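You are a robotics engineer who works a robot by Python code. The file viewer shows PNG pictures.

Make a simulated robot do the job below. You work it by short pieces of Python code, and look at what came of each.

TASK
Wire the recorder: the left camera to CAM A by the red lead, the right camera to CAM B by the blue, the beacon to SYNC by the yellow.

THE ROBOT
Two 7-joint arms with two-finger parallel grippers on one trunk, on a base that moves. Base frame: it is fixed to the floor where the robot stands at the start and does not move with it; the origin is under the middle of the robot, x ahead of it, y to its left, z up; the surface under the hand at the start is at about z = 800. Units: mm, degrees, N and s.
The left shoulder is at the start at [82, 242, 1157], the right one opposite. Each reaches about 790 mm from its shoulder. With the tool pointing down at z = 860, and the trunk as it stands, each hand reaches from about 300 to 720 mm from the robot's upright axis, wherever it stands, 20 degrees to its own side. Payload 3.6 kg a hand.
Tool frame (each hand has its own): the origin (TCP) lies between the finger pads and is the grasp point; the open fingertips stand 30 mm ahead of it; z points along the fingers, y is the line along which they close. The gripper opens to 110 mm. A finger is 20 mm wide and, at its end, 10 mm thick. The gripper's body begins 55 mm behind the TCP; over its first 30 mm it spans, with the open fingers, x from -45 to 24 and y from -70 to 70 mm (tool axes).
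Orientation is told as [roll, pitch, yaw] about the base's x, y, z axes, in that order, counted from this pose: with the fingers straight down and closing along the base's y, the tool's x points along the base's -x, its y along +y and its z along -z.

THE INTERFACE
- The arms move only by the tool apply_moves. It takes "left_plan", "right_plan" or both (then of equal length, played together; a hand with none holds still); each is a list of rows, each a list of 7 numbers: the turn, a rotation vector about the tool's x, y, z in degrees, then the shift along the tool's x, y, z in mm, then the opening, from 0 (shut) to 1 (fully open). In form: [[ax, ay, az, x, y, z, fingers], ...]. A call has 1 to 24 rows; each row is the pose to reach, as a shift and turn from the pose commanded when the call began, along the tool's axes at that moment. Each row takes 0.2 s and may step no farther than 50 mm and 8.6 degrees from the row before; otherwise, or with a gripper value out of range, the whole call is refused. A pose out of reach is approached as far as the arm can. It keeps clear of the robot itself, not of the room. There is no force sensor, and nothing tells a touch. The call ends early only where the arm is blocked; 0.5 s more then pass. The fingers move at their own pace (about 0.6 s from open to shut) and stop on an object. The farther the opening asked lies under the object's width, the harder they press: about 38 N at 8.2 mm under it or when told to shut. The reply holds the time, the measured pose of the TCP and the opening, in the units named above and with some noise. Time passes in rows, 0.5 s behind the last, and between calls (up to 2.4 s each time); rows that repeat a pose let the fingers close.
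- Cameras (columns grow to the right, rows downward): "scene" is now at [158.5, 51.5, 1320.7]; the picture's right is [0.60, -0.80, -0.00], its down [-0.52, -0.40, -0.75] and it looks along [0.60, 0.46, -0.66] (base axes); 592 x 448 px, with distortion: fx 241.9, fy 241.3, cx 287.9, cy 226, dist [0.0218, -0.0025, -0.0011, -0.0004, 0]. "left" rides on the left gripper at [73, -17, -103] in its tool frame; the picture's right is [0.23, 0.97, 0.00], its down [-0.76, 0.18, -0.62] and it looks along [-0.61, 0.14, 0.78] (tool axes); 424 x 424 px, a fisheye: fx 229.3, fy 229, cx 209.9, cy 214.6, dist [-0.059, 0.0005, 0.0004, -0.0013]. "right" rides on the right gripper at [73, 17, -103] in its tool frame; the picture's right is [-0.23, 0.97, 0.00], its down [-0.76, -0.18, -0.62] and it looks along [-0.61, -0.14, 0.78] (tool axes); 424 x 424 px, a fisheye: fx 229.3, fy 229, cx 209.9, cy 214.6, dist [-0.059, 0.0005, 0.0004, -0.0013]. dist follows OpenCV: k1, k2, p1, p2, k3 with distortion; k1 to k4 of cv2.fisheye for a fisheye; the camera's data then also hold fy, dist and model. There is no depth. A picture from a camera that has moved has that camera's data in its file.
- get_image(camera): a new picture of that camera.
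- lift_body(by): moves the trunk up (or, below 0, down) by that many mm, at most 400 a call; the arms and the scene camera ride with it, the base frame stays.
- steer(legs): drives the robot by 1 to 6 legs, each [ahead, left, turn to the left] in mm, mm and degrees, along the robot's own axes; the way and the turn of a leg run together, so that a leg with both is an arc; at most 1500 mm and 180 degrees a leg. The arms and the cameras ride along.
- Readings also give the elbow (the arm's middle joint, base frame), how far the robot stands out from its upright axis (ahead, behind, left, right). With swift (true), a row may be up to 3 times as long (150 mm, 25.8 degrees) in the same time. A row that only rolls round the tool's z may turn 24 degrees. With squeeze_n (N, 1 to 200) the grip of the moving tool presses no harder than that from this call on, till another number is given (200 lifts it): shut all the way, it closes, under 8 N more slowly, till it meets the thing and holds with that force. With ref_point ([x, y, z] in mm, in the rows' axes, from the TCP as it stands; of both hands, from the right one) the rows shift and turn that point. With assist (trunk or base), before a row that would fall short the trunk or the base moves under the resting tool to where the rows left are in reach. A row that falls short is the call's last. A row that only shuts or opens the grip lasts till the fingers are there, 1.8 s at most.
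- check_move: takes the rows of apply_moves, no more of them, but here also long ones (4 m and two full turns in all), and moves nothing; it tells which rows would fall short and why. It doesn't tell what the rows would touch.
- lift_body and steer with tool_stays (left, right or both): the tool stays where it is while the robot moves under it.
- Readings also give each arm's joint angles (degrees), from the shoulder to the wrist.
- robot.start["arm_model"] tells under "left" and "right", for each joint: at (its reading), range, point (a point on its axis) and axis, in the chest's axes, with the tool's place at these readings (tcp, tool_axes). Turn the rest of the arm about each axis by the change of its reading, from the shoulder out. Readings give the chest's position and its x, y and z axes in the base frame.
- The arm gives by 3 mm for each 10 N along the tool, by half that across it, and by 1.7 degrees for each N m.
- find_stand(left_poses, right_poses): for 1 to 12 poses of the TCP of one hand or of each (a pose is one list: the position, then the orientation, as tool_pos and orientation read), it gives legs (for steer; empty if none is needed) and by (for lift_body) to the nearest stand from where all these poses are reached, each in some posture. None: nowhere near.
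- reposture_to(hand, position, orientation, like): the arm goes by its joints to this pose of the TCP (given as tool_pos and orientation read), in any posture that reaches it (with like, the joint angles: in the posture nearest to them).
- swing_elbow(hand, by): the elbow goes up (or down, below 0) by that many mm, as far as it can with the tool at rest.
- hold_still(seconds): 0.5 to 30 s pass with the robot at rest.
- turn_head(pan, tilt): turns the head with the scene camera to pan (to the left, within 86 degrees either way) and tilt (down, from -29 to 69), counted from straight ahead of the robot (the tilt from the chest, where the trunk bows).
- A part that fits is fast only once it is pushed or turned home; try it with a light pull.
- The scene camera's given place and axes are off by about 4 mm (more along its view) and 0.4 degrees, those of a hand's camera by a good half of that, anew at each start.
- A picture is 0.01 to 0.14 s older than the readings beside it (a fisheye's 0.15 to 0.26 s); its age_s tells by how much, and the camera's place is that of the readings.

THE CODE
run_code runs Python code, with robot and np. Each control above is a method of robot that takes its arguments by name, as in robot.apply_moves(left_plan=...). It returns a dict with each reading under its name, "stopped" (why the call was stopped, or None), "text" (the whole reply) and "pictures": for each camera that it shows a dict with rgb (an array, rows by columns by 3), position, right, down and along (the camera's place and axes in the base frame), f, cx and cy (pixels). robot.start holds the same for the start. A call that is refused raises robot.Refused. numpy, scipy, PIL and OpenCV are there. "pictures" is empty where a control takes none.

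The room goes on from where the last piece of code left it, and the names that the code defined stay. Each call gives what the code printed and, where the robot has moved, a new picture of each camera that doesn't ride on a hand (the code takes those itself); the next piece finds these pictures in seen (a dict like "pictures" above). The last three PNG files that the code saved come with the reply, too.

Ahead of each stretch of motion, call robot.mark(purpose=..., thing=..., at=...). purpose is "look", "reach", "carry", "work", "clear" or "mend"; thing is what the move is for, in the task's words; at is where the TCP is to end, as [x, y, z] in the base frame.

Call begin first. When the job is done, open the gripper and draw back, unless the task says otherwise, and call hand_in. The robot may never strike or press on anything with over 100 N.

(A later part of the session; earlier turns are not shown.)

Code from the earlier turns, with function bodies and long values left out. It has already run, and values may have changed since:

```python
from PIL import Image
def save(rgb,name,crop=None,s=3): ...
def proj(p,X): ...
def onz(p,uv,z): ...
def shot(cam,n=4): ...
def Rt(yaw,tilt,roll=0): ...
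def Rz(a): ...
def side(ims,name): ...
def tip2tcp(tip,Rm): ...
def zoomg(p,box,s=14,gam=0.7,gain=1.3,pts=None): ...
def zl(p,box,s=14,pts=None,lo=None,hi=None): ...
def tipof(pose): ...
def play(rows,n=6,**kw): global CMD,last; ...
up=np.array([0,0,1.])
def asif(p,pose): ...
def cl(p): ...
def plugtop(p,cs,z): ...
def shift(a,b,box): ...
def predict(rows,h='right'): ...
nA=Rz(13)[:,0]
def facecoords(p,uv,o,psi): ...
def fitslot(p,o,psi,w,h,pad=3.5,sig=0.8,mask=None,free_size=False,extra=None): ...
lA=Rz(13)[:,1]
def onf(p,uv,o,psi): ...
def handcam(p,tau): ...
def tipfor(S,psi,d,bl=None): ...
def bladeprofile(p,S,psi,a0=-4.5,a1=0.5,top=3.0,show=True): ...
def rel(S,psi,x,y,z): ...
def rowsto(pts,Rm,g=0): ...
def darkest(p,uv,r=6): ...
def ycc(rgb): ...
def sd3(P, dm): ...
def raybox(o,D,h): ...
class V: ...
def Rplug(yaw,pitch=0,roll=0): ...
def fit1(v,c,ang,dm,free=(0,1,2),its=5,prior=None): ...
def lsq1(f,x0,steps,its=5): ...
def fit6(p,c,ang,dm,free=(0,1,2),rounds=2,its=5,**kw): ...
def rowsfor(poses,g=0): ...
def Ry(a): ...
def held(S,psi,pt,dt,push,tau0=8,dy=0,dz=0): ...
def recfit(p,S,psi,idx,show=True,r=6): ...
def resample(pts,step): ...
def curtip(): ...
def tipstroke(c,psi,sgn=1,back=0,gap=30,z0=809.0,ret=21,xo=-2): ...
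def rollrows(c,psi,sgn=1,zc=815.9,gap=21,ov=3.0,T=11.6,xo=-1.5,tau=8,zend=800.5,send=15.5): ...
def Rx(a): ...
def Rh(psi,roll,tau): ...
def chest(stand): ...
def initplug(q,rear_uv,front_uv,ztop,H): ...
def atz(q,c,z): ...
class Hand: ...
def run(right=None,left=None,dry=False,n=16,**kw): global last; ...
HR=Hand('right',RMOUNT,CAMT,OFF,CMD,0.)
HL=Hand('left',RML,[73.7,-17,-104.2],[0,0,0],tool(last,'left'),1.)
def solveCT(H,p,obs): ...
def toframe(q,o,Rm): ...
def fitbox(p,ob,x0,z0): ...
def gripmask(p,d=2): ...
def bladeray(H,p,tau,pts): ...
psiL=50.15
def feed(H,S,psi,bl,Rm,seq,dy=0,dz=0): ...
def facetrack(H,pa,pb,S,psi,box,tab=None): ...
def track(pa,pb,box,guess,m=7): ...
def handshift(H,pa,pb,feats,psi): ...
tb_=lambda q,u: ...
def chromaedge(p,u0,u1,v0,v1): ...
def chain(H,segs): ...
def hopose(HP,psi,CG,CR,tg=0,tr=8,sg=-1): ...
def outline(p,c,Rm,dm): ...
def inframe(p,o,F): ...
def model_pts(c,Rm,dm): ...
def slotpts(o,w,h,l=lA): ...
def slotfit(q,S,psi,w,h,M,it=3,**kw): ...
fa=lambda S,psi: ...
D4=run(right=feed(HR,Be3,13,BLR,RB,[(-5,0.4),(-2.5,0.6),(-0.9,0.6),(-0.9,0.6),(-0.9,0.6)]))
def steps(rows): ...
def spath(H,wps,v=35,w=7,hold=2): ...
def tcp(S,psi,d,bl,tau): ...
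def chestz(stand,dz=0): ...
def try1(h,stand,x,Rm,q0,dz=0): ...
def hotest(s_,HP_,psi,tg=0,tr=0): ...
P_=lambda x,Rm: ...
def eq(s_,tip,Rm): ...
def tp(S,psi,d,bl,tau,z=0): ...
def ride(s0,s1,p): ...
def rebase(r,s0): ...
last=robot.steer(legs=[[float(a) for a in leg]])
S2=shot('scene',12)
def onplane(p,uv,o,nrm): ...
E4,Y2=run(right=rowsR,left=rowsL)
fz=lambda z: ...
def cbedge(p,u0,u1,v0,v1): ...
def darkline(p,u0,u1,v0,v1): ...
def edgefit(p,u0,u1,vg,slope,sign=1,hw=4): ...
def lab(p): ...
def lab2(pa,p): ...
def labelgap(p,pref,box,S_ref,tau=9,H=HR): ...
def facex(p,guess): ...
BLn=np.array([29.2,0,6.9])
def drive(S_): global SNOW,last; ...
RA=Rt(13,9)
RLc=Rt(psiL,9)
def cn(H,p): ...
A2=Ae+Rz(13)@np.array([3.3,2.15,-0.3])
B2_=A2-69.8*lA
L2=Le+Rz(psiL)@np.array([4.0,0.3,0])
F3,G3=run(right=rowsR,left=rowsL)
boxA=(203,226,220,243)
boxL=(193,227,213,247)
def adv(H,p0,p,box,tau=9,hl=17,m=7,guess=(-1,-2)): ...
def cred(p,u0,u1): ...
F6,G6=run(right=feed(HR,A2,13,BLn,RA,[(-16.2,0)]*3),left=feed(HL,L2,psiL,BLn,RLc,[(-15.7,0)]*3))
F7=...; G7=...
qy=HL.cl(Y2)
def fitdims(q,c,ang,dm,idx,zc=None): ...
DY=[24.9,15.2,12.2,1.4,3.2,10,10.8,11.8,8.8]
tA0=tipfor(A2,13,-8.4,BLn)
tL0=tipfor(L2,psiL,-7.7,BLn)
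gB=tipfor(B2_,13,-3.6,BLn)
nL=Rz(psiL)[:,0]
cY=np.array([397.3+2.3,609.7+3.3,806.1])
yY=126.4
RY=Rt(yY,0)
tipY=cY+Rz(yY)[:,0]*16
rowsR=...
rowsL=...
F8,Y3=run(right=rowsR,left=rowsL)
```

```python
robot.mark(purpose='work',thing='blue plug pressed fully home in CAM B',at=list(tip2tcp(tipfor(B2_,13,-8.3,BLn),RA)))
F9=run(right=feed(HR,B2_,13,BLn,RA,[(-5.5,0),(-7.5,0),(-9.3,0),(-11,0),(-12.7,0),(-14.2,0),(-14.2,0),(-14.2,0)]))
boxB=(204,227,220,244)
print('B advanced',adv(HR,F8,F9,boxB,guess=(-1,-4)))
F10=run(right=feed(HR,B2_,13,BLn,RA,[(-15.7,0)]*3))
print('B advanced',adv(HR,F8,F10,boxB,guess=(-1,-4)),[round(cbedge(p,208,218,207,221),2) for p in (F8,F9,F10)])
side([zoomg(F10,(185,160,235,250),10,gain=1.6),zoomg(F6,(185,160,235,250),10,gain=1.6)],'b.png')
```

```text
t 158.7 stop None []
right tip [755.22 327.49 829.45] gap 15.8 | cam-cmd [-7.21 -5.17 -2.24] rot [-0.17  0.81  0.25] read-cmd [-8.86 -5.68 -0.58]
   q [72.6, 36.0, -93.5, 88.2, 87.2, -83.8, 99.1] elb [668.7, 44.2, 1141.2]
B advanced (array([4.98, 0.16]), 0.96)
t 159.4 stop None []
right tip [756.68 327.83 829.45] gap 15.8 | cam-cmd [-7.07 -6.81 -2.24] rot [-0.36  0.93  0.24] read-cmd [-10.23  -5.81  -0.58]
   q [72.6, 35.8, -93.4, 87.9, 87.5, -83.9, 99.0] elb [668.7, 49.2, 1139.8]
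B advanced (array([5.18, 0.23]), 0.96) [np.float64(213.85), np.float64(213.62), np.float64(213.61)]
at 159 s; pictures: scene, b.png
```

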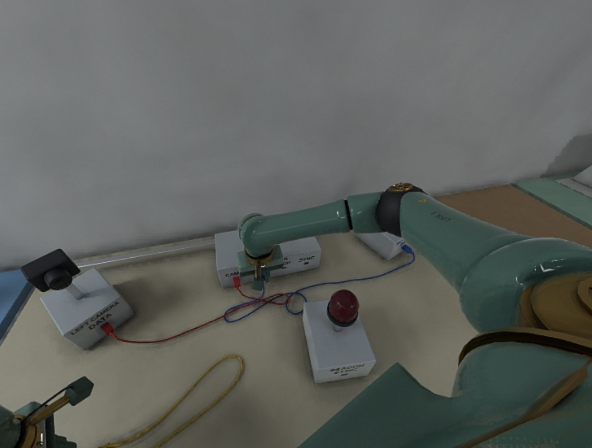

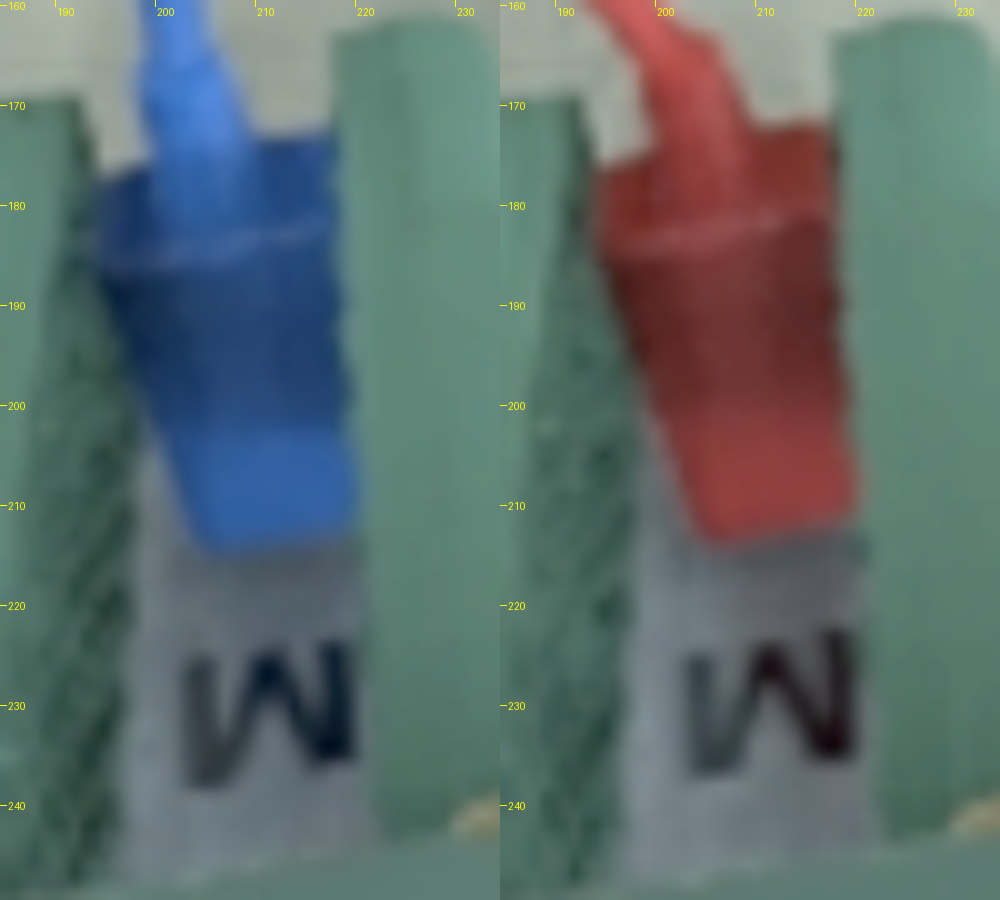

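```python
robot.mark(purpose='work',thing='blue plug in CAM B (light pull)',at=list(tip2tcp(tipfor(B2_,13,-6.5,BLn),RA)))
F11=run(right=feed(HR,B2_,13,BLn,RA,[(-12,0),(-8.8,0),(-6.5,0),(-6.5,0),(-6.5,0)]))
print('B advanced',adv(HR,F8,F11,boxB,guess=(-1,-4)),round(cbedge(F11,208,218,207,221),2))
qy=HL.cl(Y3)
c,ang,v=fit6(qy,cY,[126.4,0,90],DY,free=(0,),rounds=3); cY1=atz(qy,c,806.1); print(cY1,Rz(yY).T@(cY1-HL.tip()))
c2,ang2,v=fit6(qy,[368,588.5,806.1],[126.4,0,90],DY,free=(0,),rounds=3); cY2=atz(qy,c2,806.1); print(cY2)
qa=HR.cl(F8); M=gripmask(F8,1)
oD,x,rms=slotfit(qa,onf(qa,(131.5,227.5),B2_,13),13,13.5,6,M); oS,x,rms=slotfit(qa,onf(qa,(73.5,237.5),B2_,13),13,13.2,9.7,M,free_size=False)
print('D',Rz(13).T@(oD-B2_),'S',Rz(13).T@(oS-B2_))
side([zoomg(F8,(55,222,100,252),20,gain=1.8),zoomg(Y3,(190,105,235,180),10,gain=1.1)],'b.png')
ys=[(36,408),(52,401),(70,396),(90,387),(110,373),(130,358),(150,342),(165,332),(178,327),(185,331),(184,343),(172,353),(150,370),(125,385),(100,398),(75,411),(55,419),(40,426)]
P_y=np.array([onz(S2,a,802) for a in ys]); print('yellow length',np.linalg.norm(np.diff(P_y,axis=0),axis=1).sum())
```

```text
t 160.5 stop None []
right tip [747.72 325.76 829.45] gap 15.8 | cam-cmd [-0.34 -5.   -2.39] rot [0.09 0.08 0.26] read-cmd [-1.56 -3.94 -0.98]
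   q [72.5, 36.4, -93.6, 89.6, 85.8, -83.7, 100.4] elb [666.3, 44.2, 1140.6]
B advanced (array([4.73, 0.26]), 0.96) 213.63
centre [399.07 613.04 806.81] yaw,pitch(nose down),roll [125.7   0.   90. ] rms 1.6
[398.87 613.2  806.1 ] [-15.4    0.47 -33.2 ]
centre [366.6  589.64 805.31] yaw,pitch(nose down),roll [126.2   0.   90. ] rms 1.49
[366.98 589.57 806.1 ]
D [  0.   -70.     0.69] S [  -0.   -139.8     0.49]
yellow length 613.9333021279807
at 161 s; pictures: scene, b.png
```

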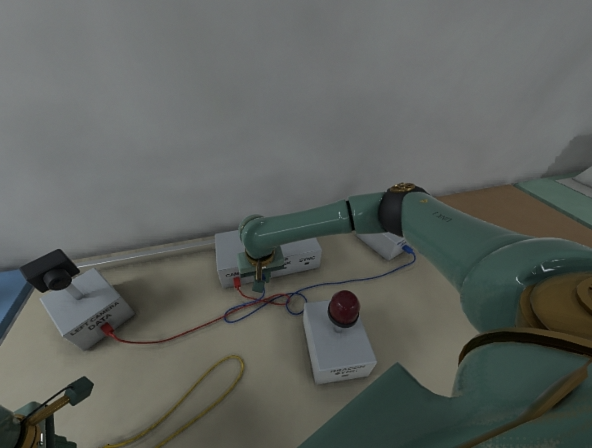

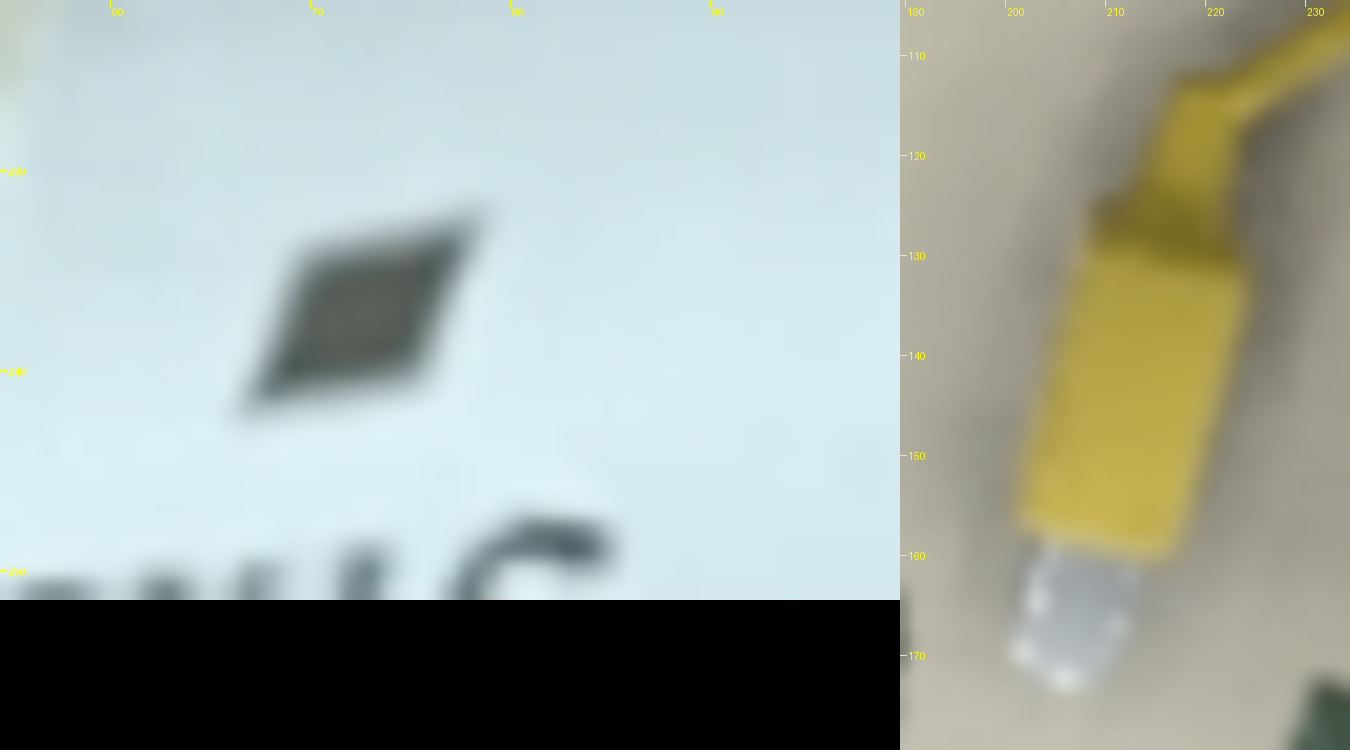

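```python
SY2=B2_-139.9*lA+up*0.3
yY=126.0; RY=Rt(yY,0); tipY=cY1+Rz(yY)[:,0]*15.9; tipY[2]=803.2
t0=tipfor(B2_,13,-8.3,BLn)
rowsR=chain(HR,[lambda H:H.rows([(t0,RA)],0),lambda H:H.rows([(t0,RA)]*2,30),
      lambda H:H.path([(t0+up*22-nA*1,RA,30),(t0+up*50-nA*14,RA,30)],v=22,hold=2)])
rowsL=chain(HL,[lambda H:H.path([(tipY,RY,25)],v=14,hold=1),lambda H:H.rows([(tipY,RY)]*3,0)])
print(len(rowsR),len(rowsL))
robot.mark(purpose='reach',thing='first plug of the yellow lead (left hand), while the right hand lets go at CAM B',at=list(tip2tcp(tipY,RY)))
F12,Y4=run(right=rowsR,left=rowsL)
side([zoomg(F12,(150,110,310,230),7),zoomg(Y4,(160,110,260,230),7)],'b.png')
```

```text
9 8
t 162.4 stop None []
right tip [735.83 323.01 879.45] gap 29.5 | cam-cmd [-0.92 -5.19 -1.45] rot [0.   0.05 0.32] read-cmd [-3.77 -5.5   0.42]
   q [77.6, 39.6, -93.1, 98.3, 91.7, -90.7, 106.4] elb [675.6, 29.9, 1167.0]
left tip [389.52 626.07 803.2 ] gap 11.6 | cam-cmd [-2.1   0.14 -0.21] rot [0.05 0.14 0.16] read-cmd [-2.94 -2.49  0.1 ]
   q [80.2, 51.2, -116.9, 116.4, -138.9, 72.0, -28.8] elb [196.9, 777.1, 1177.3]
at 162 s; pictures: scene, b.png
```

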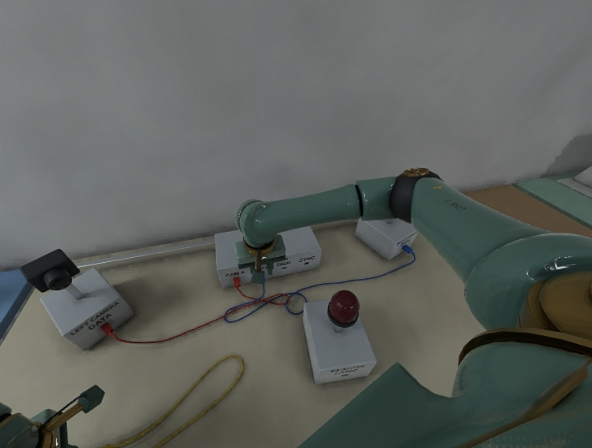

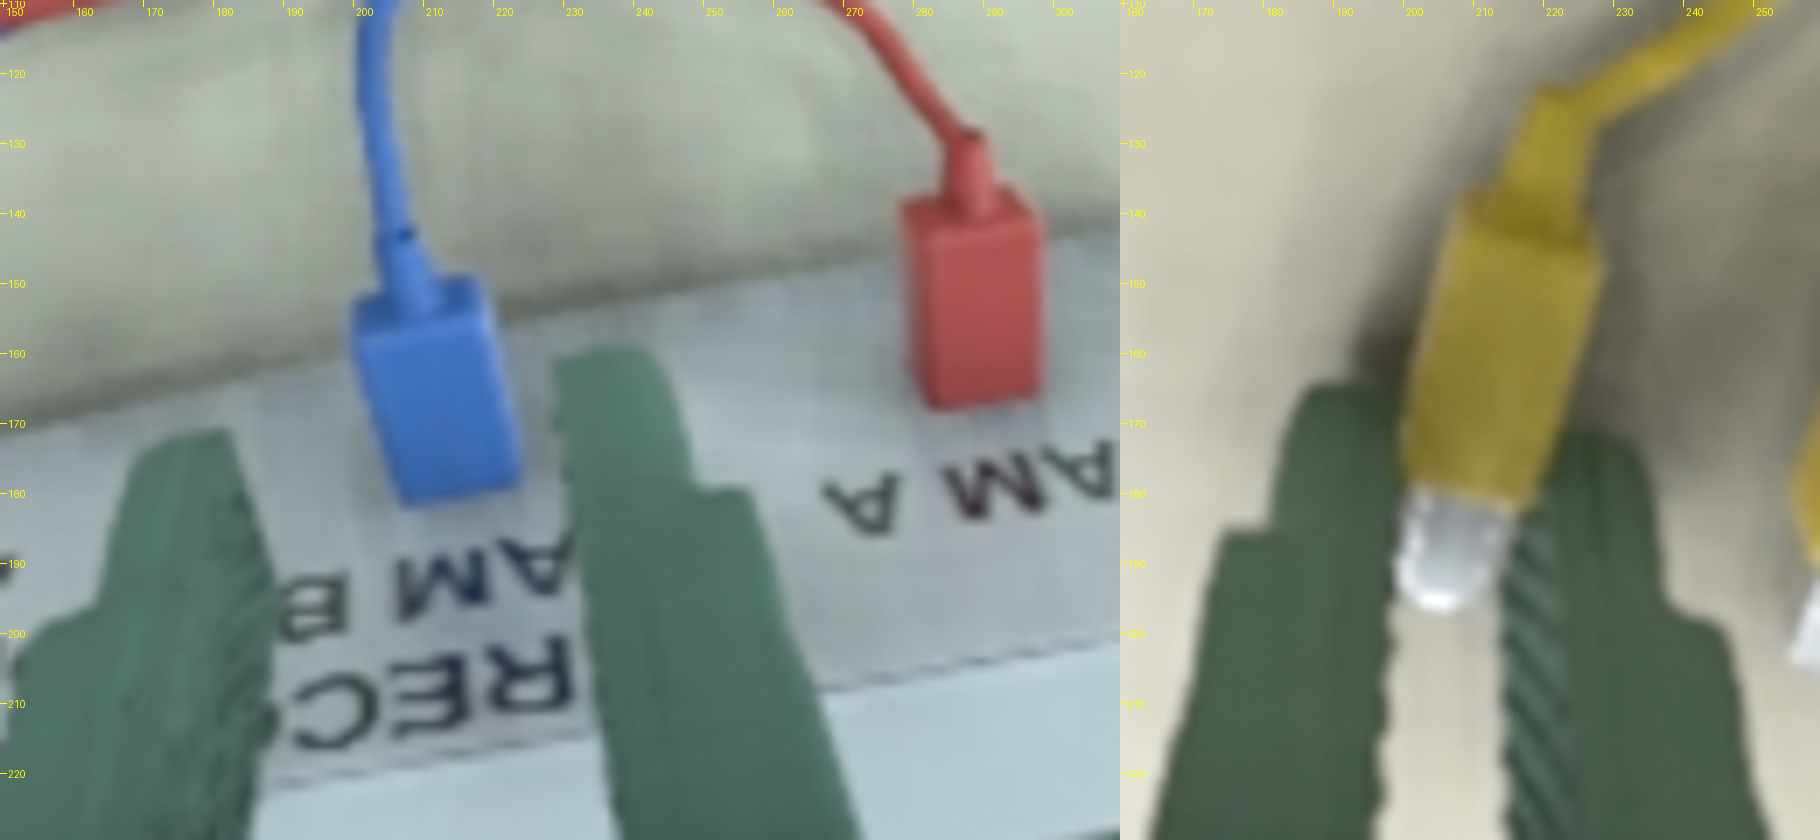

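```python
BEAC=np.array([579.5,154.])
HPY=np.array([590,390,975.]); psiY=42; CGY=np.array([-15.9,0,3.3]); CRY=np.array([8.7,0,7.2]); tauY=2
tG,RG,tR,RR=hopose(HPY,psiY,CGY,CRY,0,tauY); pre=tR-RR[:,2]*42; Fr=Rz(psiY)@Rx(45)
rowsL=spath(HL,[(tipY+up*35,RY,0),(np.array([465,560,900.]),Rh(102,-14,0),0),(np.array([565,450,960.]),Rh(58,-39,0),0),(tG,RG,0)],v=35,w=7.5,hold=2)
rr=spath(HR,[(np.array([700,322,955.]),Rh(19,12,7),30),(np.array([640,335,1010.]),Rh(35,37,3),30),(pre,RR,30)],v=30,w=6,hold=2)
n=max(len(rr),len(rowsL)); print(len(rr),len(rowsL))
rowsR=[[0,0,0,0,0,0,HR.g]]*(n-len(rr))+rr
run(left=rowsL,right=rowsR,dry=True)
```

```text
15 22
right 22 rows; pred q [ 69.  52. -74. 112. 125. -69.  56.] err 0.0 min margin 29 arm clr 98 cam clr 90 elbow [ 657.  -41. 1159.]
left 22 rows; pred q [  97.   25. -114.  111. -121.   27.  -75.] err 0.0 min margin 12 arm clr 310 cam clr 226 elbow [ 332.  721. 1244.]
every row is in reach
at 162 s; pictures: scene
```

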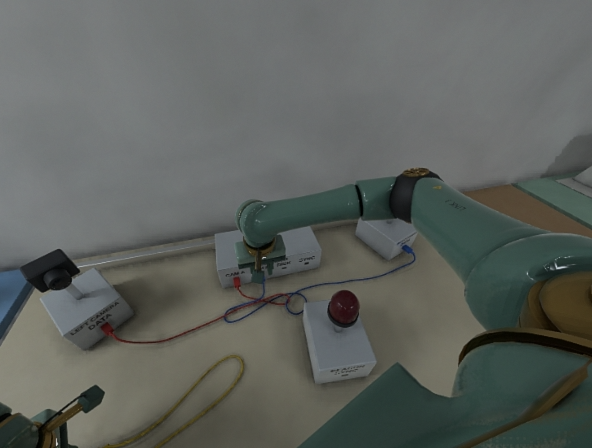

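```python
robot.mark(purpose='carry',thing='first plug of the yellow lead, to the right hand',at=list(tip2tcp(tG,RG)))
pr,pl=run(left=rowsL,right=rowsR)
side([Image.fromarray(pr['rgb']).resize((848,848),Image.LANCZOS),Image.fromarray(pl['rgb']).resize((848,848),Image.LANCZOS)],'a.png')
hcL=HL.handcam(pl,0); hcR=HR.handcam(pr,tauY)
exp=Fr.T@(HPY-HR.tip()); print('expected in right frame',exp)
cL,aL,v2=fit6(hcL,CGY,[0,0,90],DY,free=(0,2),rounds=2); print(atz(hcL,cL,3.3))
cR,aR,v1=fit6(hcR,exp,[0,0,0],DY,free=(0,),rounds=3)
print('on the expected height',atz(hcR,cR,exp[2]))
side([zoomg(pr,(180,125,250,205),10,pts=outline(hcR,exp,Rplug(0,0,0),DY)),zoomg(pl,(180,120,250,200),10,pts=outline(hcL,CGY,Rplug(0,0,90),DY))],'b.png')
```

```text
t 167.2 stop None []
right tip [598.9  364.92 999.59] gap 29.5 | cam-cmd [-2.31 -4.72 -2.37] rot [-0.1   0.26  0.  ] read-cmd [-3.12 -5.41  0.21]
   q [70.1, 53.7, -75.7, 113.6, 126.0, -67.8, 55.4] elb [655.0, -43.5, 1164.0]
left tip [603.38 398.91 972.67] gap 11.6 | cam-cmd [ 0.79 -2.08  1.04] rot [-0.23  0.15  0.36] read-cmd [-1.5  -4.    0.92]
   q [96.6, 25.3, -113.2, 112.0, -122.2, 29.0, -74.8] elb [332.6, 722.5, 1239.2]
expected in right frame [ 10.17   0.   -34.77]
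centre [-19.56  -0.22   6.88] yaw,pitch(nose down),roll [ 0.6  0.  95.3] rms 2.6
[-18.     0.22   3.3 ]
centre [ 10.14  -0.76 -33.95] yaw,pitch(nose down),roll [1. 0. 0.] rms 1.57
on the expected height [ 10.58  -0.85 -34.77]
at 167 s; pictures: scene, a.png, b.png
```

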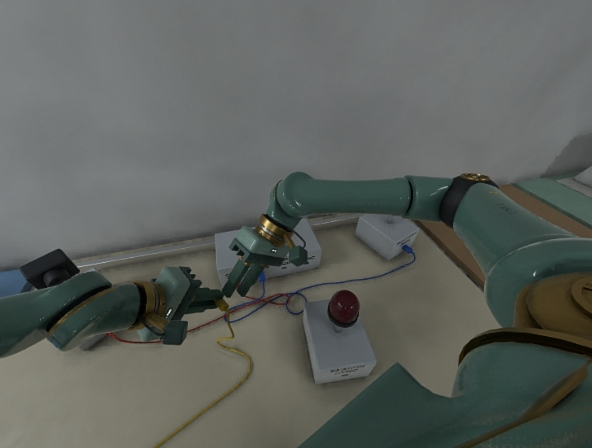

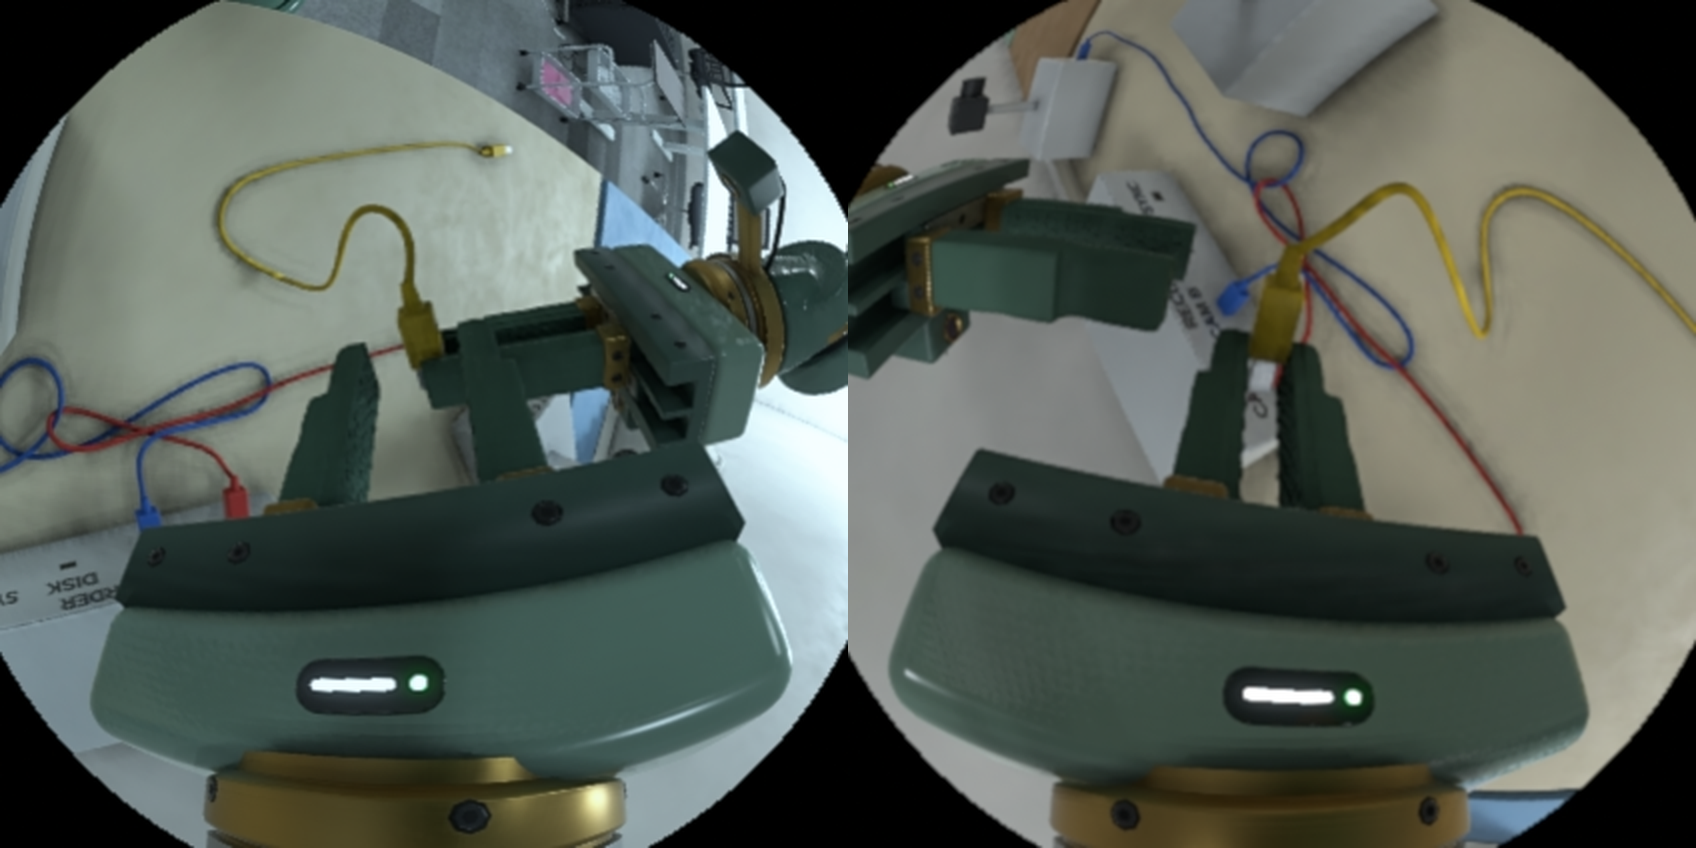

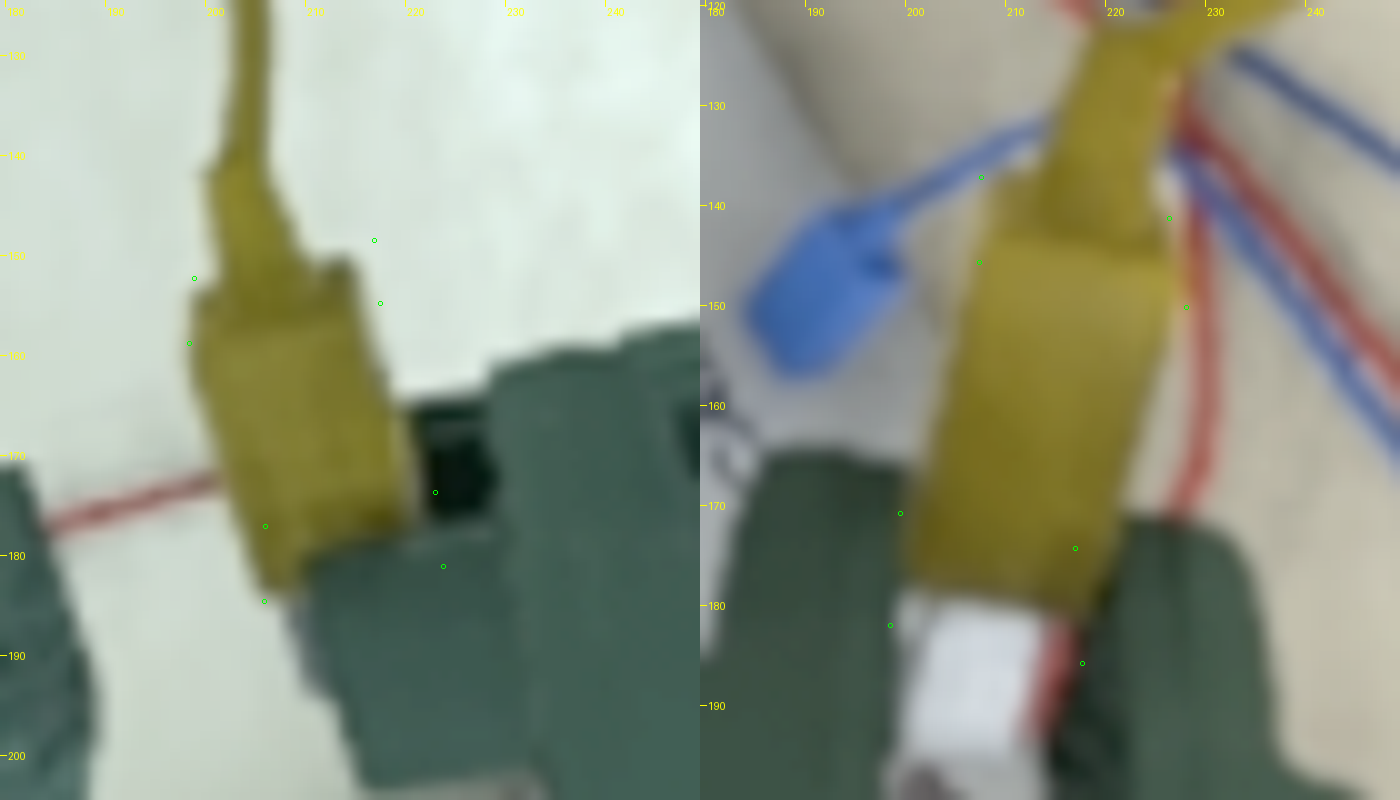

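```python
tR2=tR+Fr@np.array([0.2,-0.7,0])
robot.mark(purpose='reach',thing='first plug of the yellow lead, in the left hand',at=list(tip2tcp(tR2,RR)))
rows=chain(HR,[lambda H:H.path([(tR2,RR,27)],v=18,hold=1),lambda H:H.rows([(tR2,RR)]*3,0)])
Y5=run(right=rows)
pl2=shot('left',8)
side([zoomg(Y5,(170,150,260,240),9),zoomg(pl2,(170,110,260,200),9)],'b.png'); print(last['left_finger_gap'])
```

```text
t 169.1 stop None []
right tip [580.61 387.73 969.41] gap 13.9 | cam-cmd [-2.72 -3.62 -2.74] rot [-0.12 -0.08  0.48] read-cmd [-5.13 -5.71 -0.71]
   q [67.3, 48.8, -77.7, 112.4, 118.7, -63.9, 56.7] elb [657.5, -24.1, 1144.5]
11.6
at 169 s; pictures: scene, b.png
```

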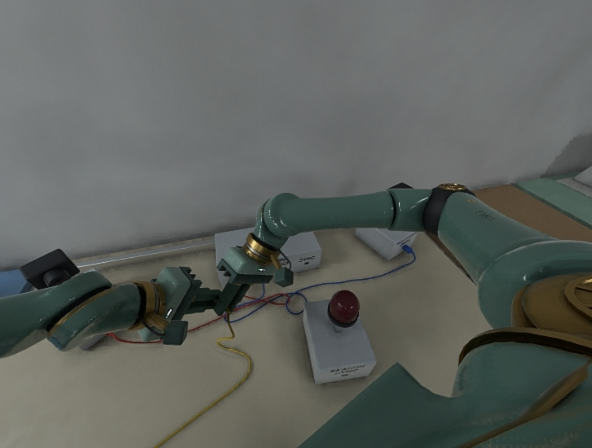

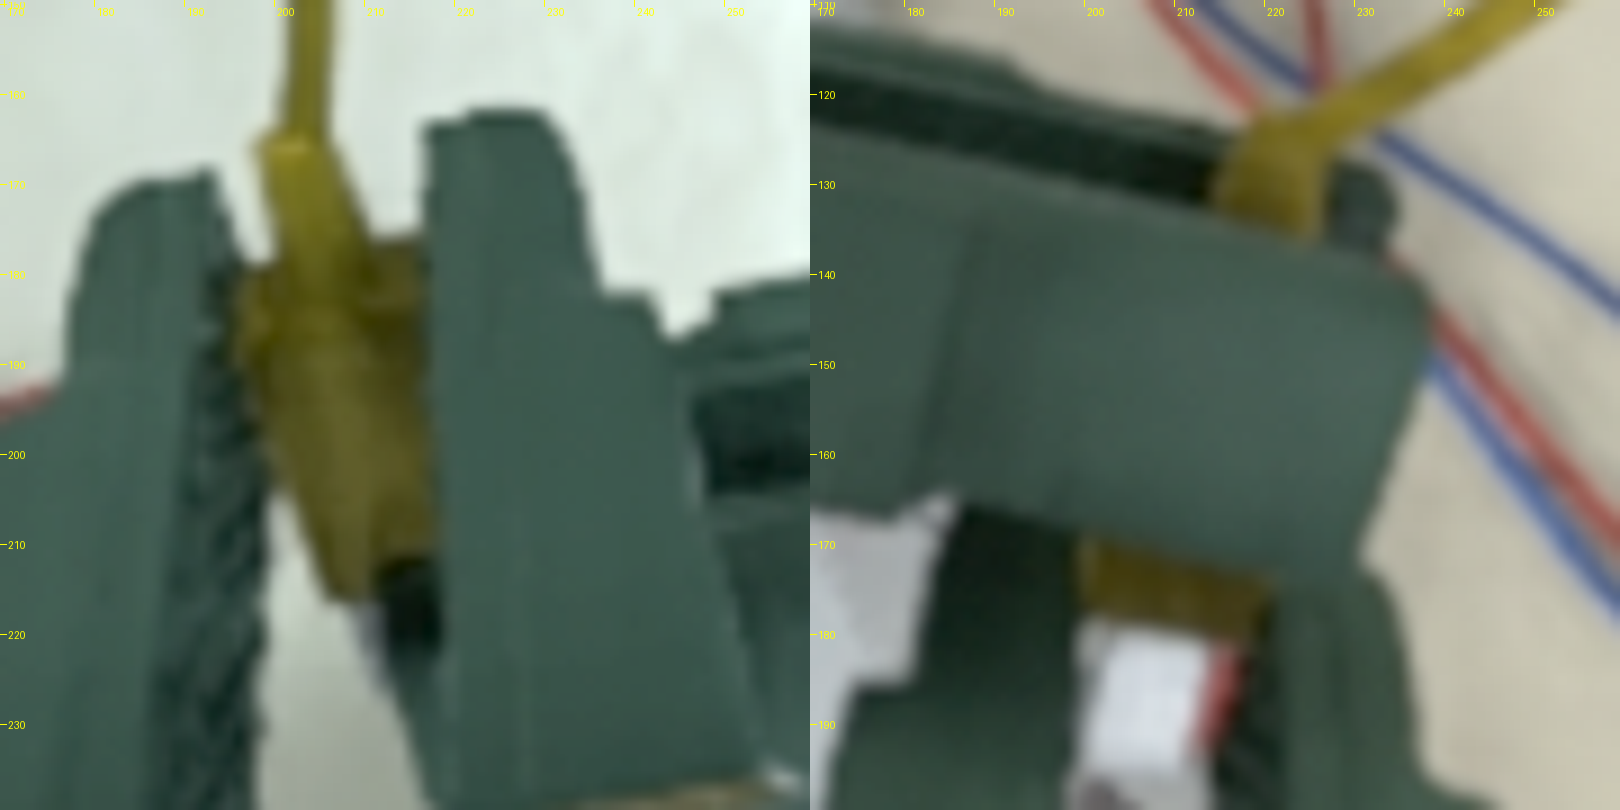

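```python
robot.mark(purpose='clear',thing='first plug of the yellow lead (left hand lets go)',at=list(tip2tcp(tG-RG[:,2]*55,RG)))
rows=chain(HL,[lambda H:H.rows([(tG,RG)],28),lambda H:H.path([(tG-RG[:,2]*55,RG,28)],v=28,hold=2)])
Y6=run(left=rows); pr2=HR.look(12)
DY=[24.5,14.3,12.2,1.4,3.2,10,11.2,11.7,8.4]
hcR=HR.handcam(pr2,tauY); qL=inframe(HL.cl(Y6),HR.tip(),Fr); print(qL['position'])
cR,aR,v1=fit6(hcR,CRY,[0,0,0],DY,free=(0,),rounds=3); print(atz(hcR,cR,7.2))
fin=np.array([Rt(0,tauY)@np.array([a,b,0]) for a in(-10,10) for b in(-17,-7,7,17)])
side([zoomg(pr2,(180,158,240,235),12,pts=proj(hcR,model_pts(CRY,np.eye(3),DY))),zoomg(Y6,(180,95,240,172),12,pts=proj(qL,np.r_[model_pts(CRY,np.eye(3),DY),fin]))],'b.png')
side([zoomg(pr2,(195,200,230,235),24),zoomg(Y6,(190,130,225,165),24,gain=1.0,gam=1)],'a.png')
```

```text
t 170.7 stop None []
left tip [ 577.35  427.81 1011.56] gap 27.7 | cam-cmd [ 0.6  -1.94  2.33] rot [-0.2   0.16  0.25] read-cmd [-2.18 -3.3  -0.27]
   q [104.4, 32.9, -115.2, 119.6, -113.9, 28.3, -79.6] elb [298.3, 746.8, 1276.3]
right tip [580.61 387.73 969.41] gap 13.9 | cam-cmd [-2.25 -3.98 -3.19] rot [-0.22 -0.1   0.4 ] read-cmd [-4.63 -6.01 -1.11]
   q [67.3, 48.8, -77.8, 112.4, 118.7, -63.9, 56.8] elb [657.5, -24.1, 1144.5]
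[-50.25 185.91  23.19]
centre [ 7.95 -0.23  9.91] yaw,pitch(nose down),roll [-0.1  0.   0. ] rms 1.69
[ 9.87 -0.63  7.2 ]
at 171 s; pictures: scene, b.png, a.png
```

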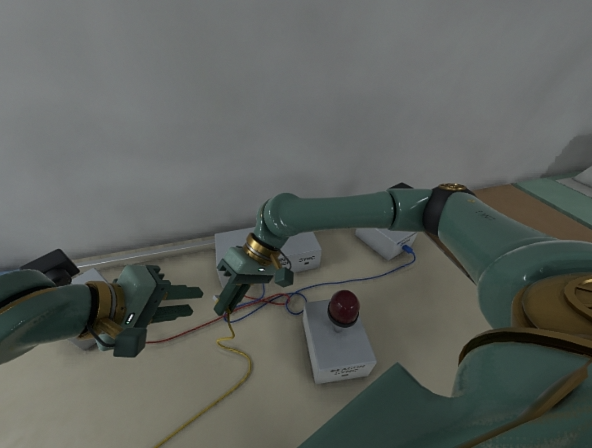

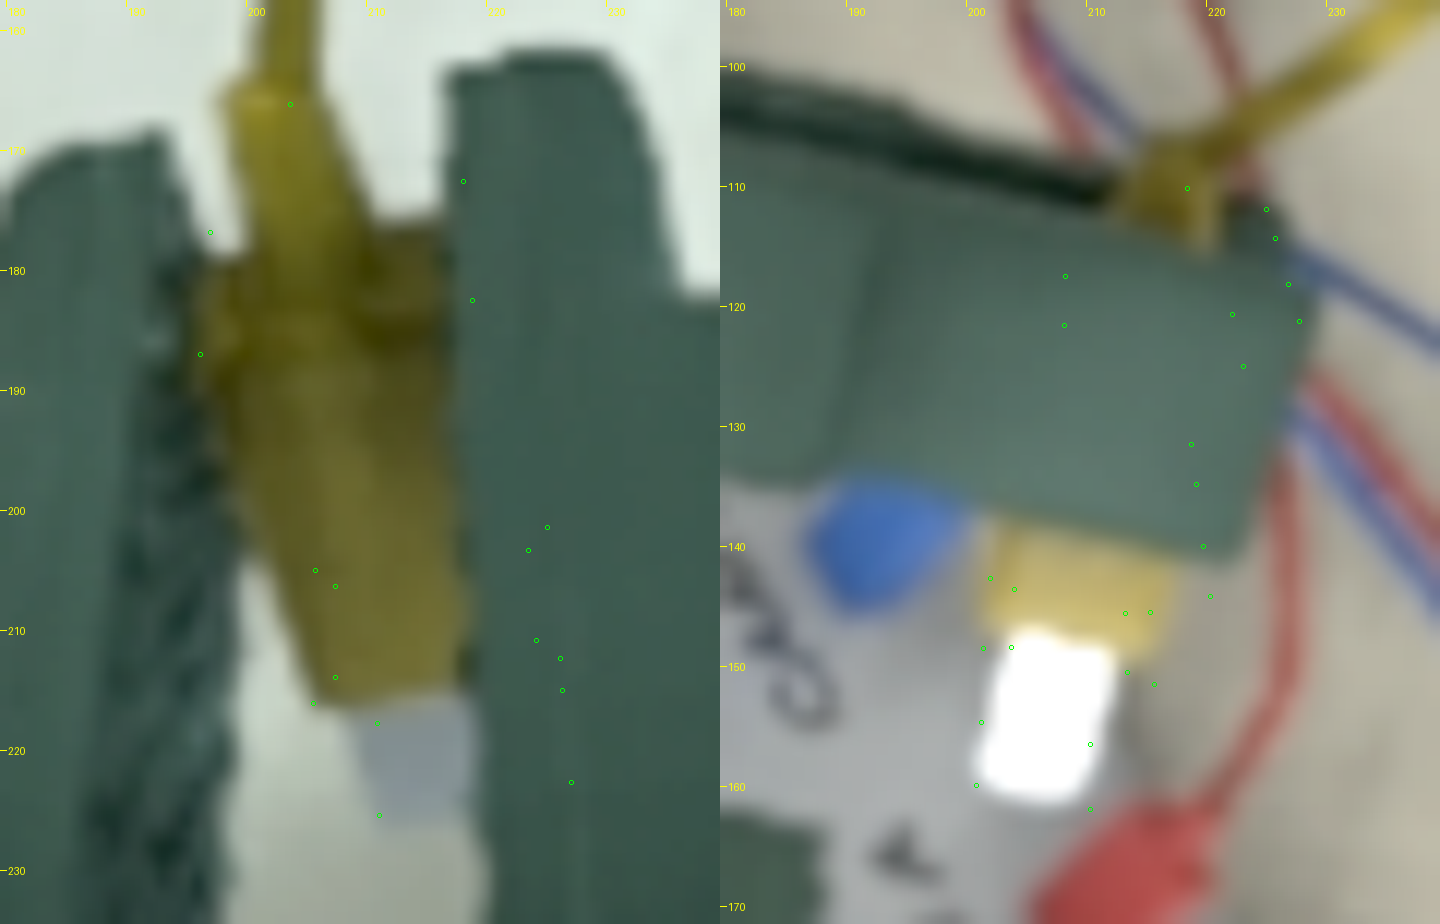

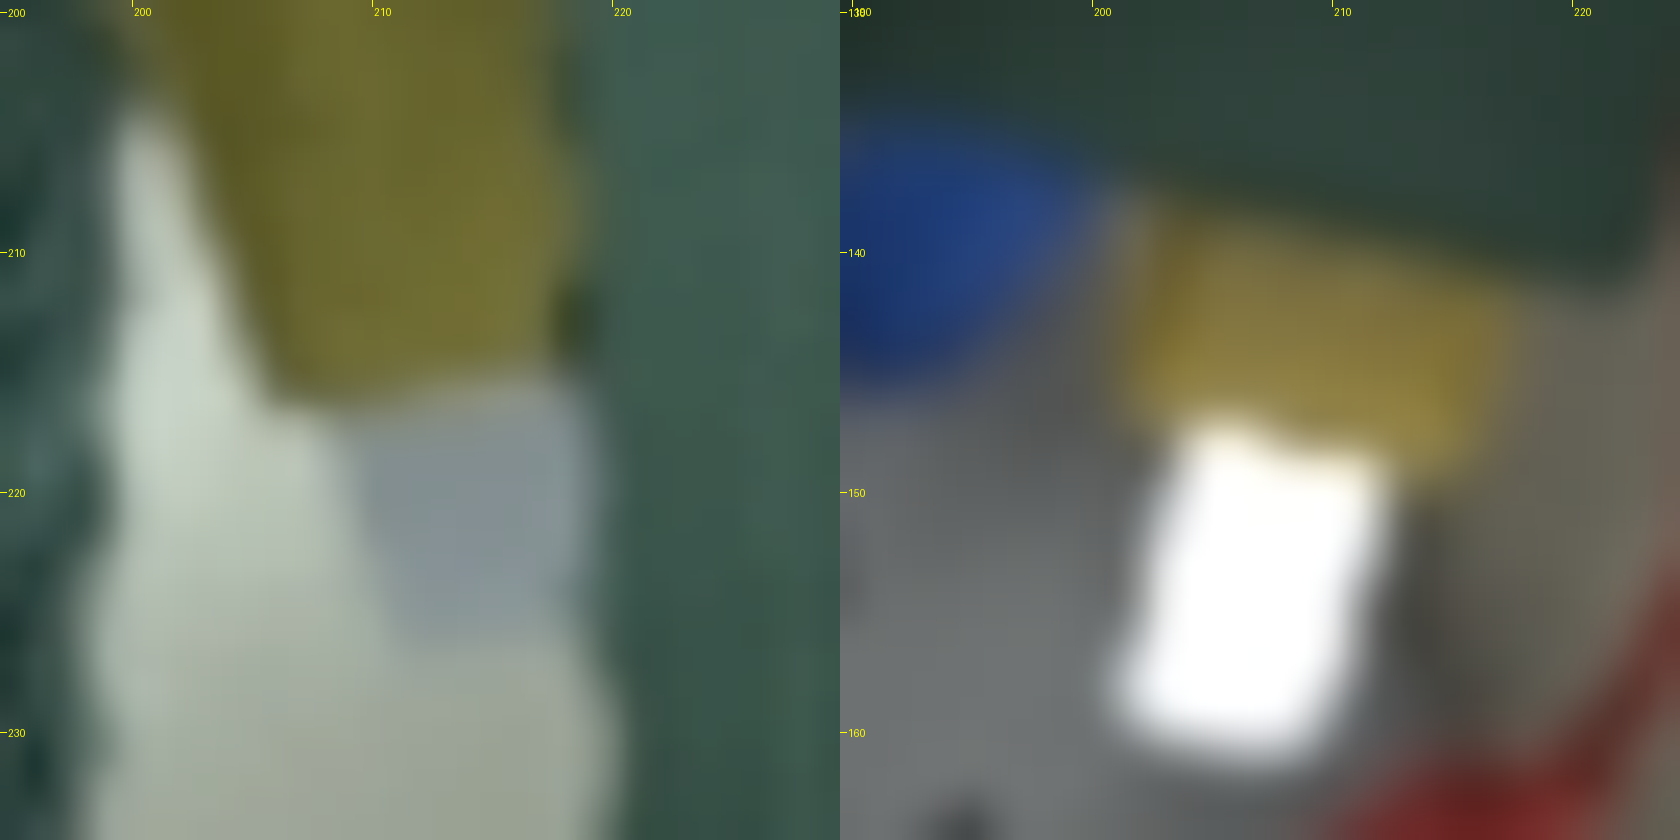

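```python
print(onz(hcR,(211.0,226.4),12.4),onz(hcR,(205.6,216.6),8.6+6.1))
tauS=3.3; RS=Rt(13,tauS); BY=np.array([33.0,-0.5,8.9])
tS=tipfor(SY2,13,14,BY)+up*5
rowsR=spath(HR,[(np.array([672,345,955.]),Rh(29,24,2),0),(np.array([738,262,897.]),Rh(15,3,3),0),(tS,RS,0)],v=30,w=6.5,hold=2)
cY2=np.array([367,589.6,806.1]); tipY2=cY2+Rz(126)[:,0]*15.9
rl=spath(HL,[(np.array([490,520,985.]),Rh(75,-25,0),26),(np.array([375,585,885.]),Rt(124,0),25)],v=33,w=7.5,hold=2)
rowsL=rl; print(len(rowsR),len(rl))
run(right=rowsR,left=rowsL,dry=True)
```

```text
[32.1  -5.94 12.4 ] [20.21 -6.99 14.7 ]
16 18
right 18 rows; pred q [ 73.  57. -96.  99.  92. -78.  86.] err 0.0 min margin 33 arm clr 86 cam clr 18 elbow [ 651.  -65. 1170.]
left 18 rows; pred q [  98.   50. -125.  132. -134.   77.  -21.] err 0.0 min margin 7 arm clr 358 cam clr 276 elbow [ 210.  782. 1239.]
every row is in reach
at 171 s; pictures: scene
```

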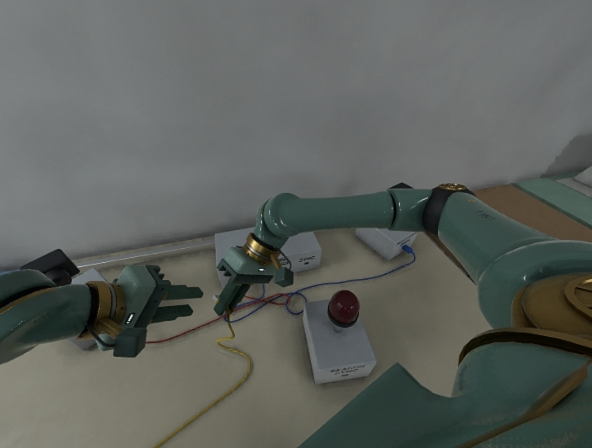

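```python
BY=np.array([32.3,-0.2,8.9]); tS=tipfor(SY2,13,14,BY)+up*5
rowsR=spath(HR,[(np.array([672,345,955.]),Rh(29,24,2),0),(np.array([740,262,897.]),Rh(15,3,3),0),(tS,RS,0)],v=30,w=6.5,hold=2)
rowsL=spath(HL,[(np.array([510,560,965.]),Rh(78,-25,0),26),(np.array([385,595,875.]),Rt(124,0),25)],v=33,w=7.5,hold=2)
HL.predict(rowsL); HR.predict(rowsR)
robot.mark(purpose='carry',thing='first plug of the yellow lead, to SYNC',at=list(tip2tcp(tipfor(SY2,13,-11,BY),RS)))
Z1,Y7=run(right=rowsR,left=rowsL)
side([Image.fromarray(Z1['rgb']).resize((848,848),Image.LANCZOS),Image.fromarray(Y7['rgb']).resize((848,848),Image.LANCZOS)],'a.png')
hcR=HR.handcam(Z1,tauS); o0=BY+[14,0,-5]; ly=np.array([0,1.,0])
side([zoomg(Z1,(190,195,240,250),16,gain=1.5,pts=proj(hcR,slotpts(o0,13.2,9.7,ly))),zl(Z1,(190,195,240,250),16)],'b.png')
```

```text
left 18 rows; pred q [  97.   49. -125.  128. -133.   74.  -23.] err 0.0 min margin 14 arm clr 359 cam clr 277 elbow [ 214.  781. 1236.]
right 16 rows; pred q [ 73.  57. -96.  99.  92. -78.  86.] err 0.0 min margin 33 arm clr 87 cam clr 18 elbow [ 651.  -65. 1170.]
t 174.5 stop None []
right tip [756.15 184.33 832.75] gap 13.9 | cam-cmd [-0.15 -5.25 -0.39] rot [-0.2   0.15  0.36] read-cmd [-1.38 -4.98  1.9 ]
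   q [71.8, 58.3, -94.4, 99.8, 91.7, -79.1, 85.6] elb [642.9, -68.2, 1168.2]
left tip [385. 595. 875.] gap 25.7 | cam-cmd [-1.   -0.06 -1.71] rot [-0.01 -0.01 -0.04] read-cmd [-2.22 -3.73 -0.3 ]
   q [96.8, 49.3, -125.0, 128.7, -133.0, 74.7, -22.6] elb [214.6, 780.8, 1231.8]
at 175 s; pictures: scene, a.png, b.png
```

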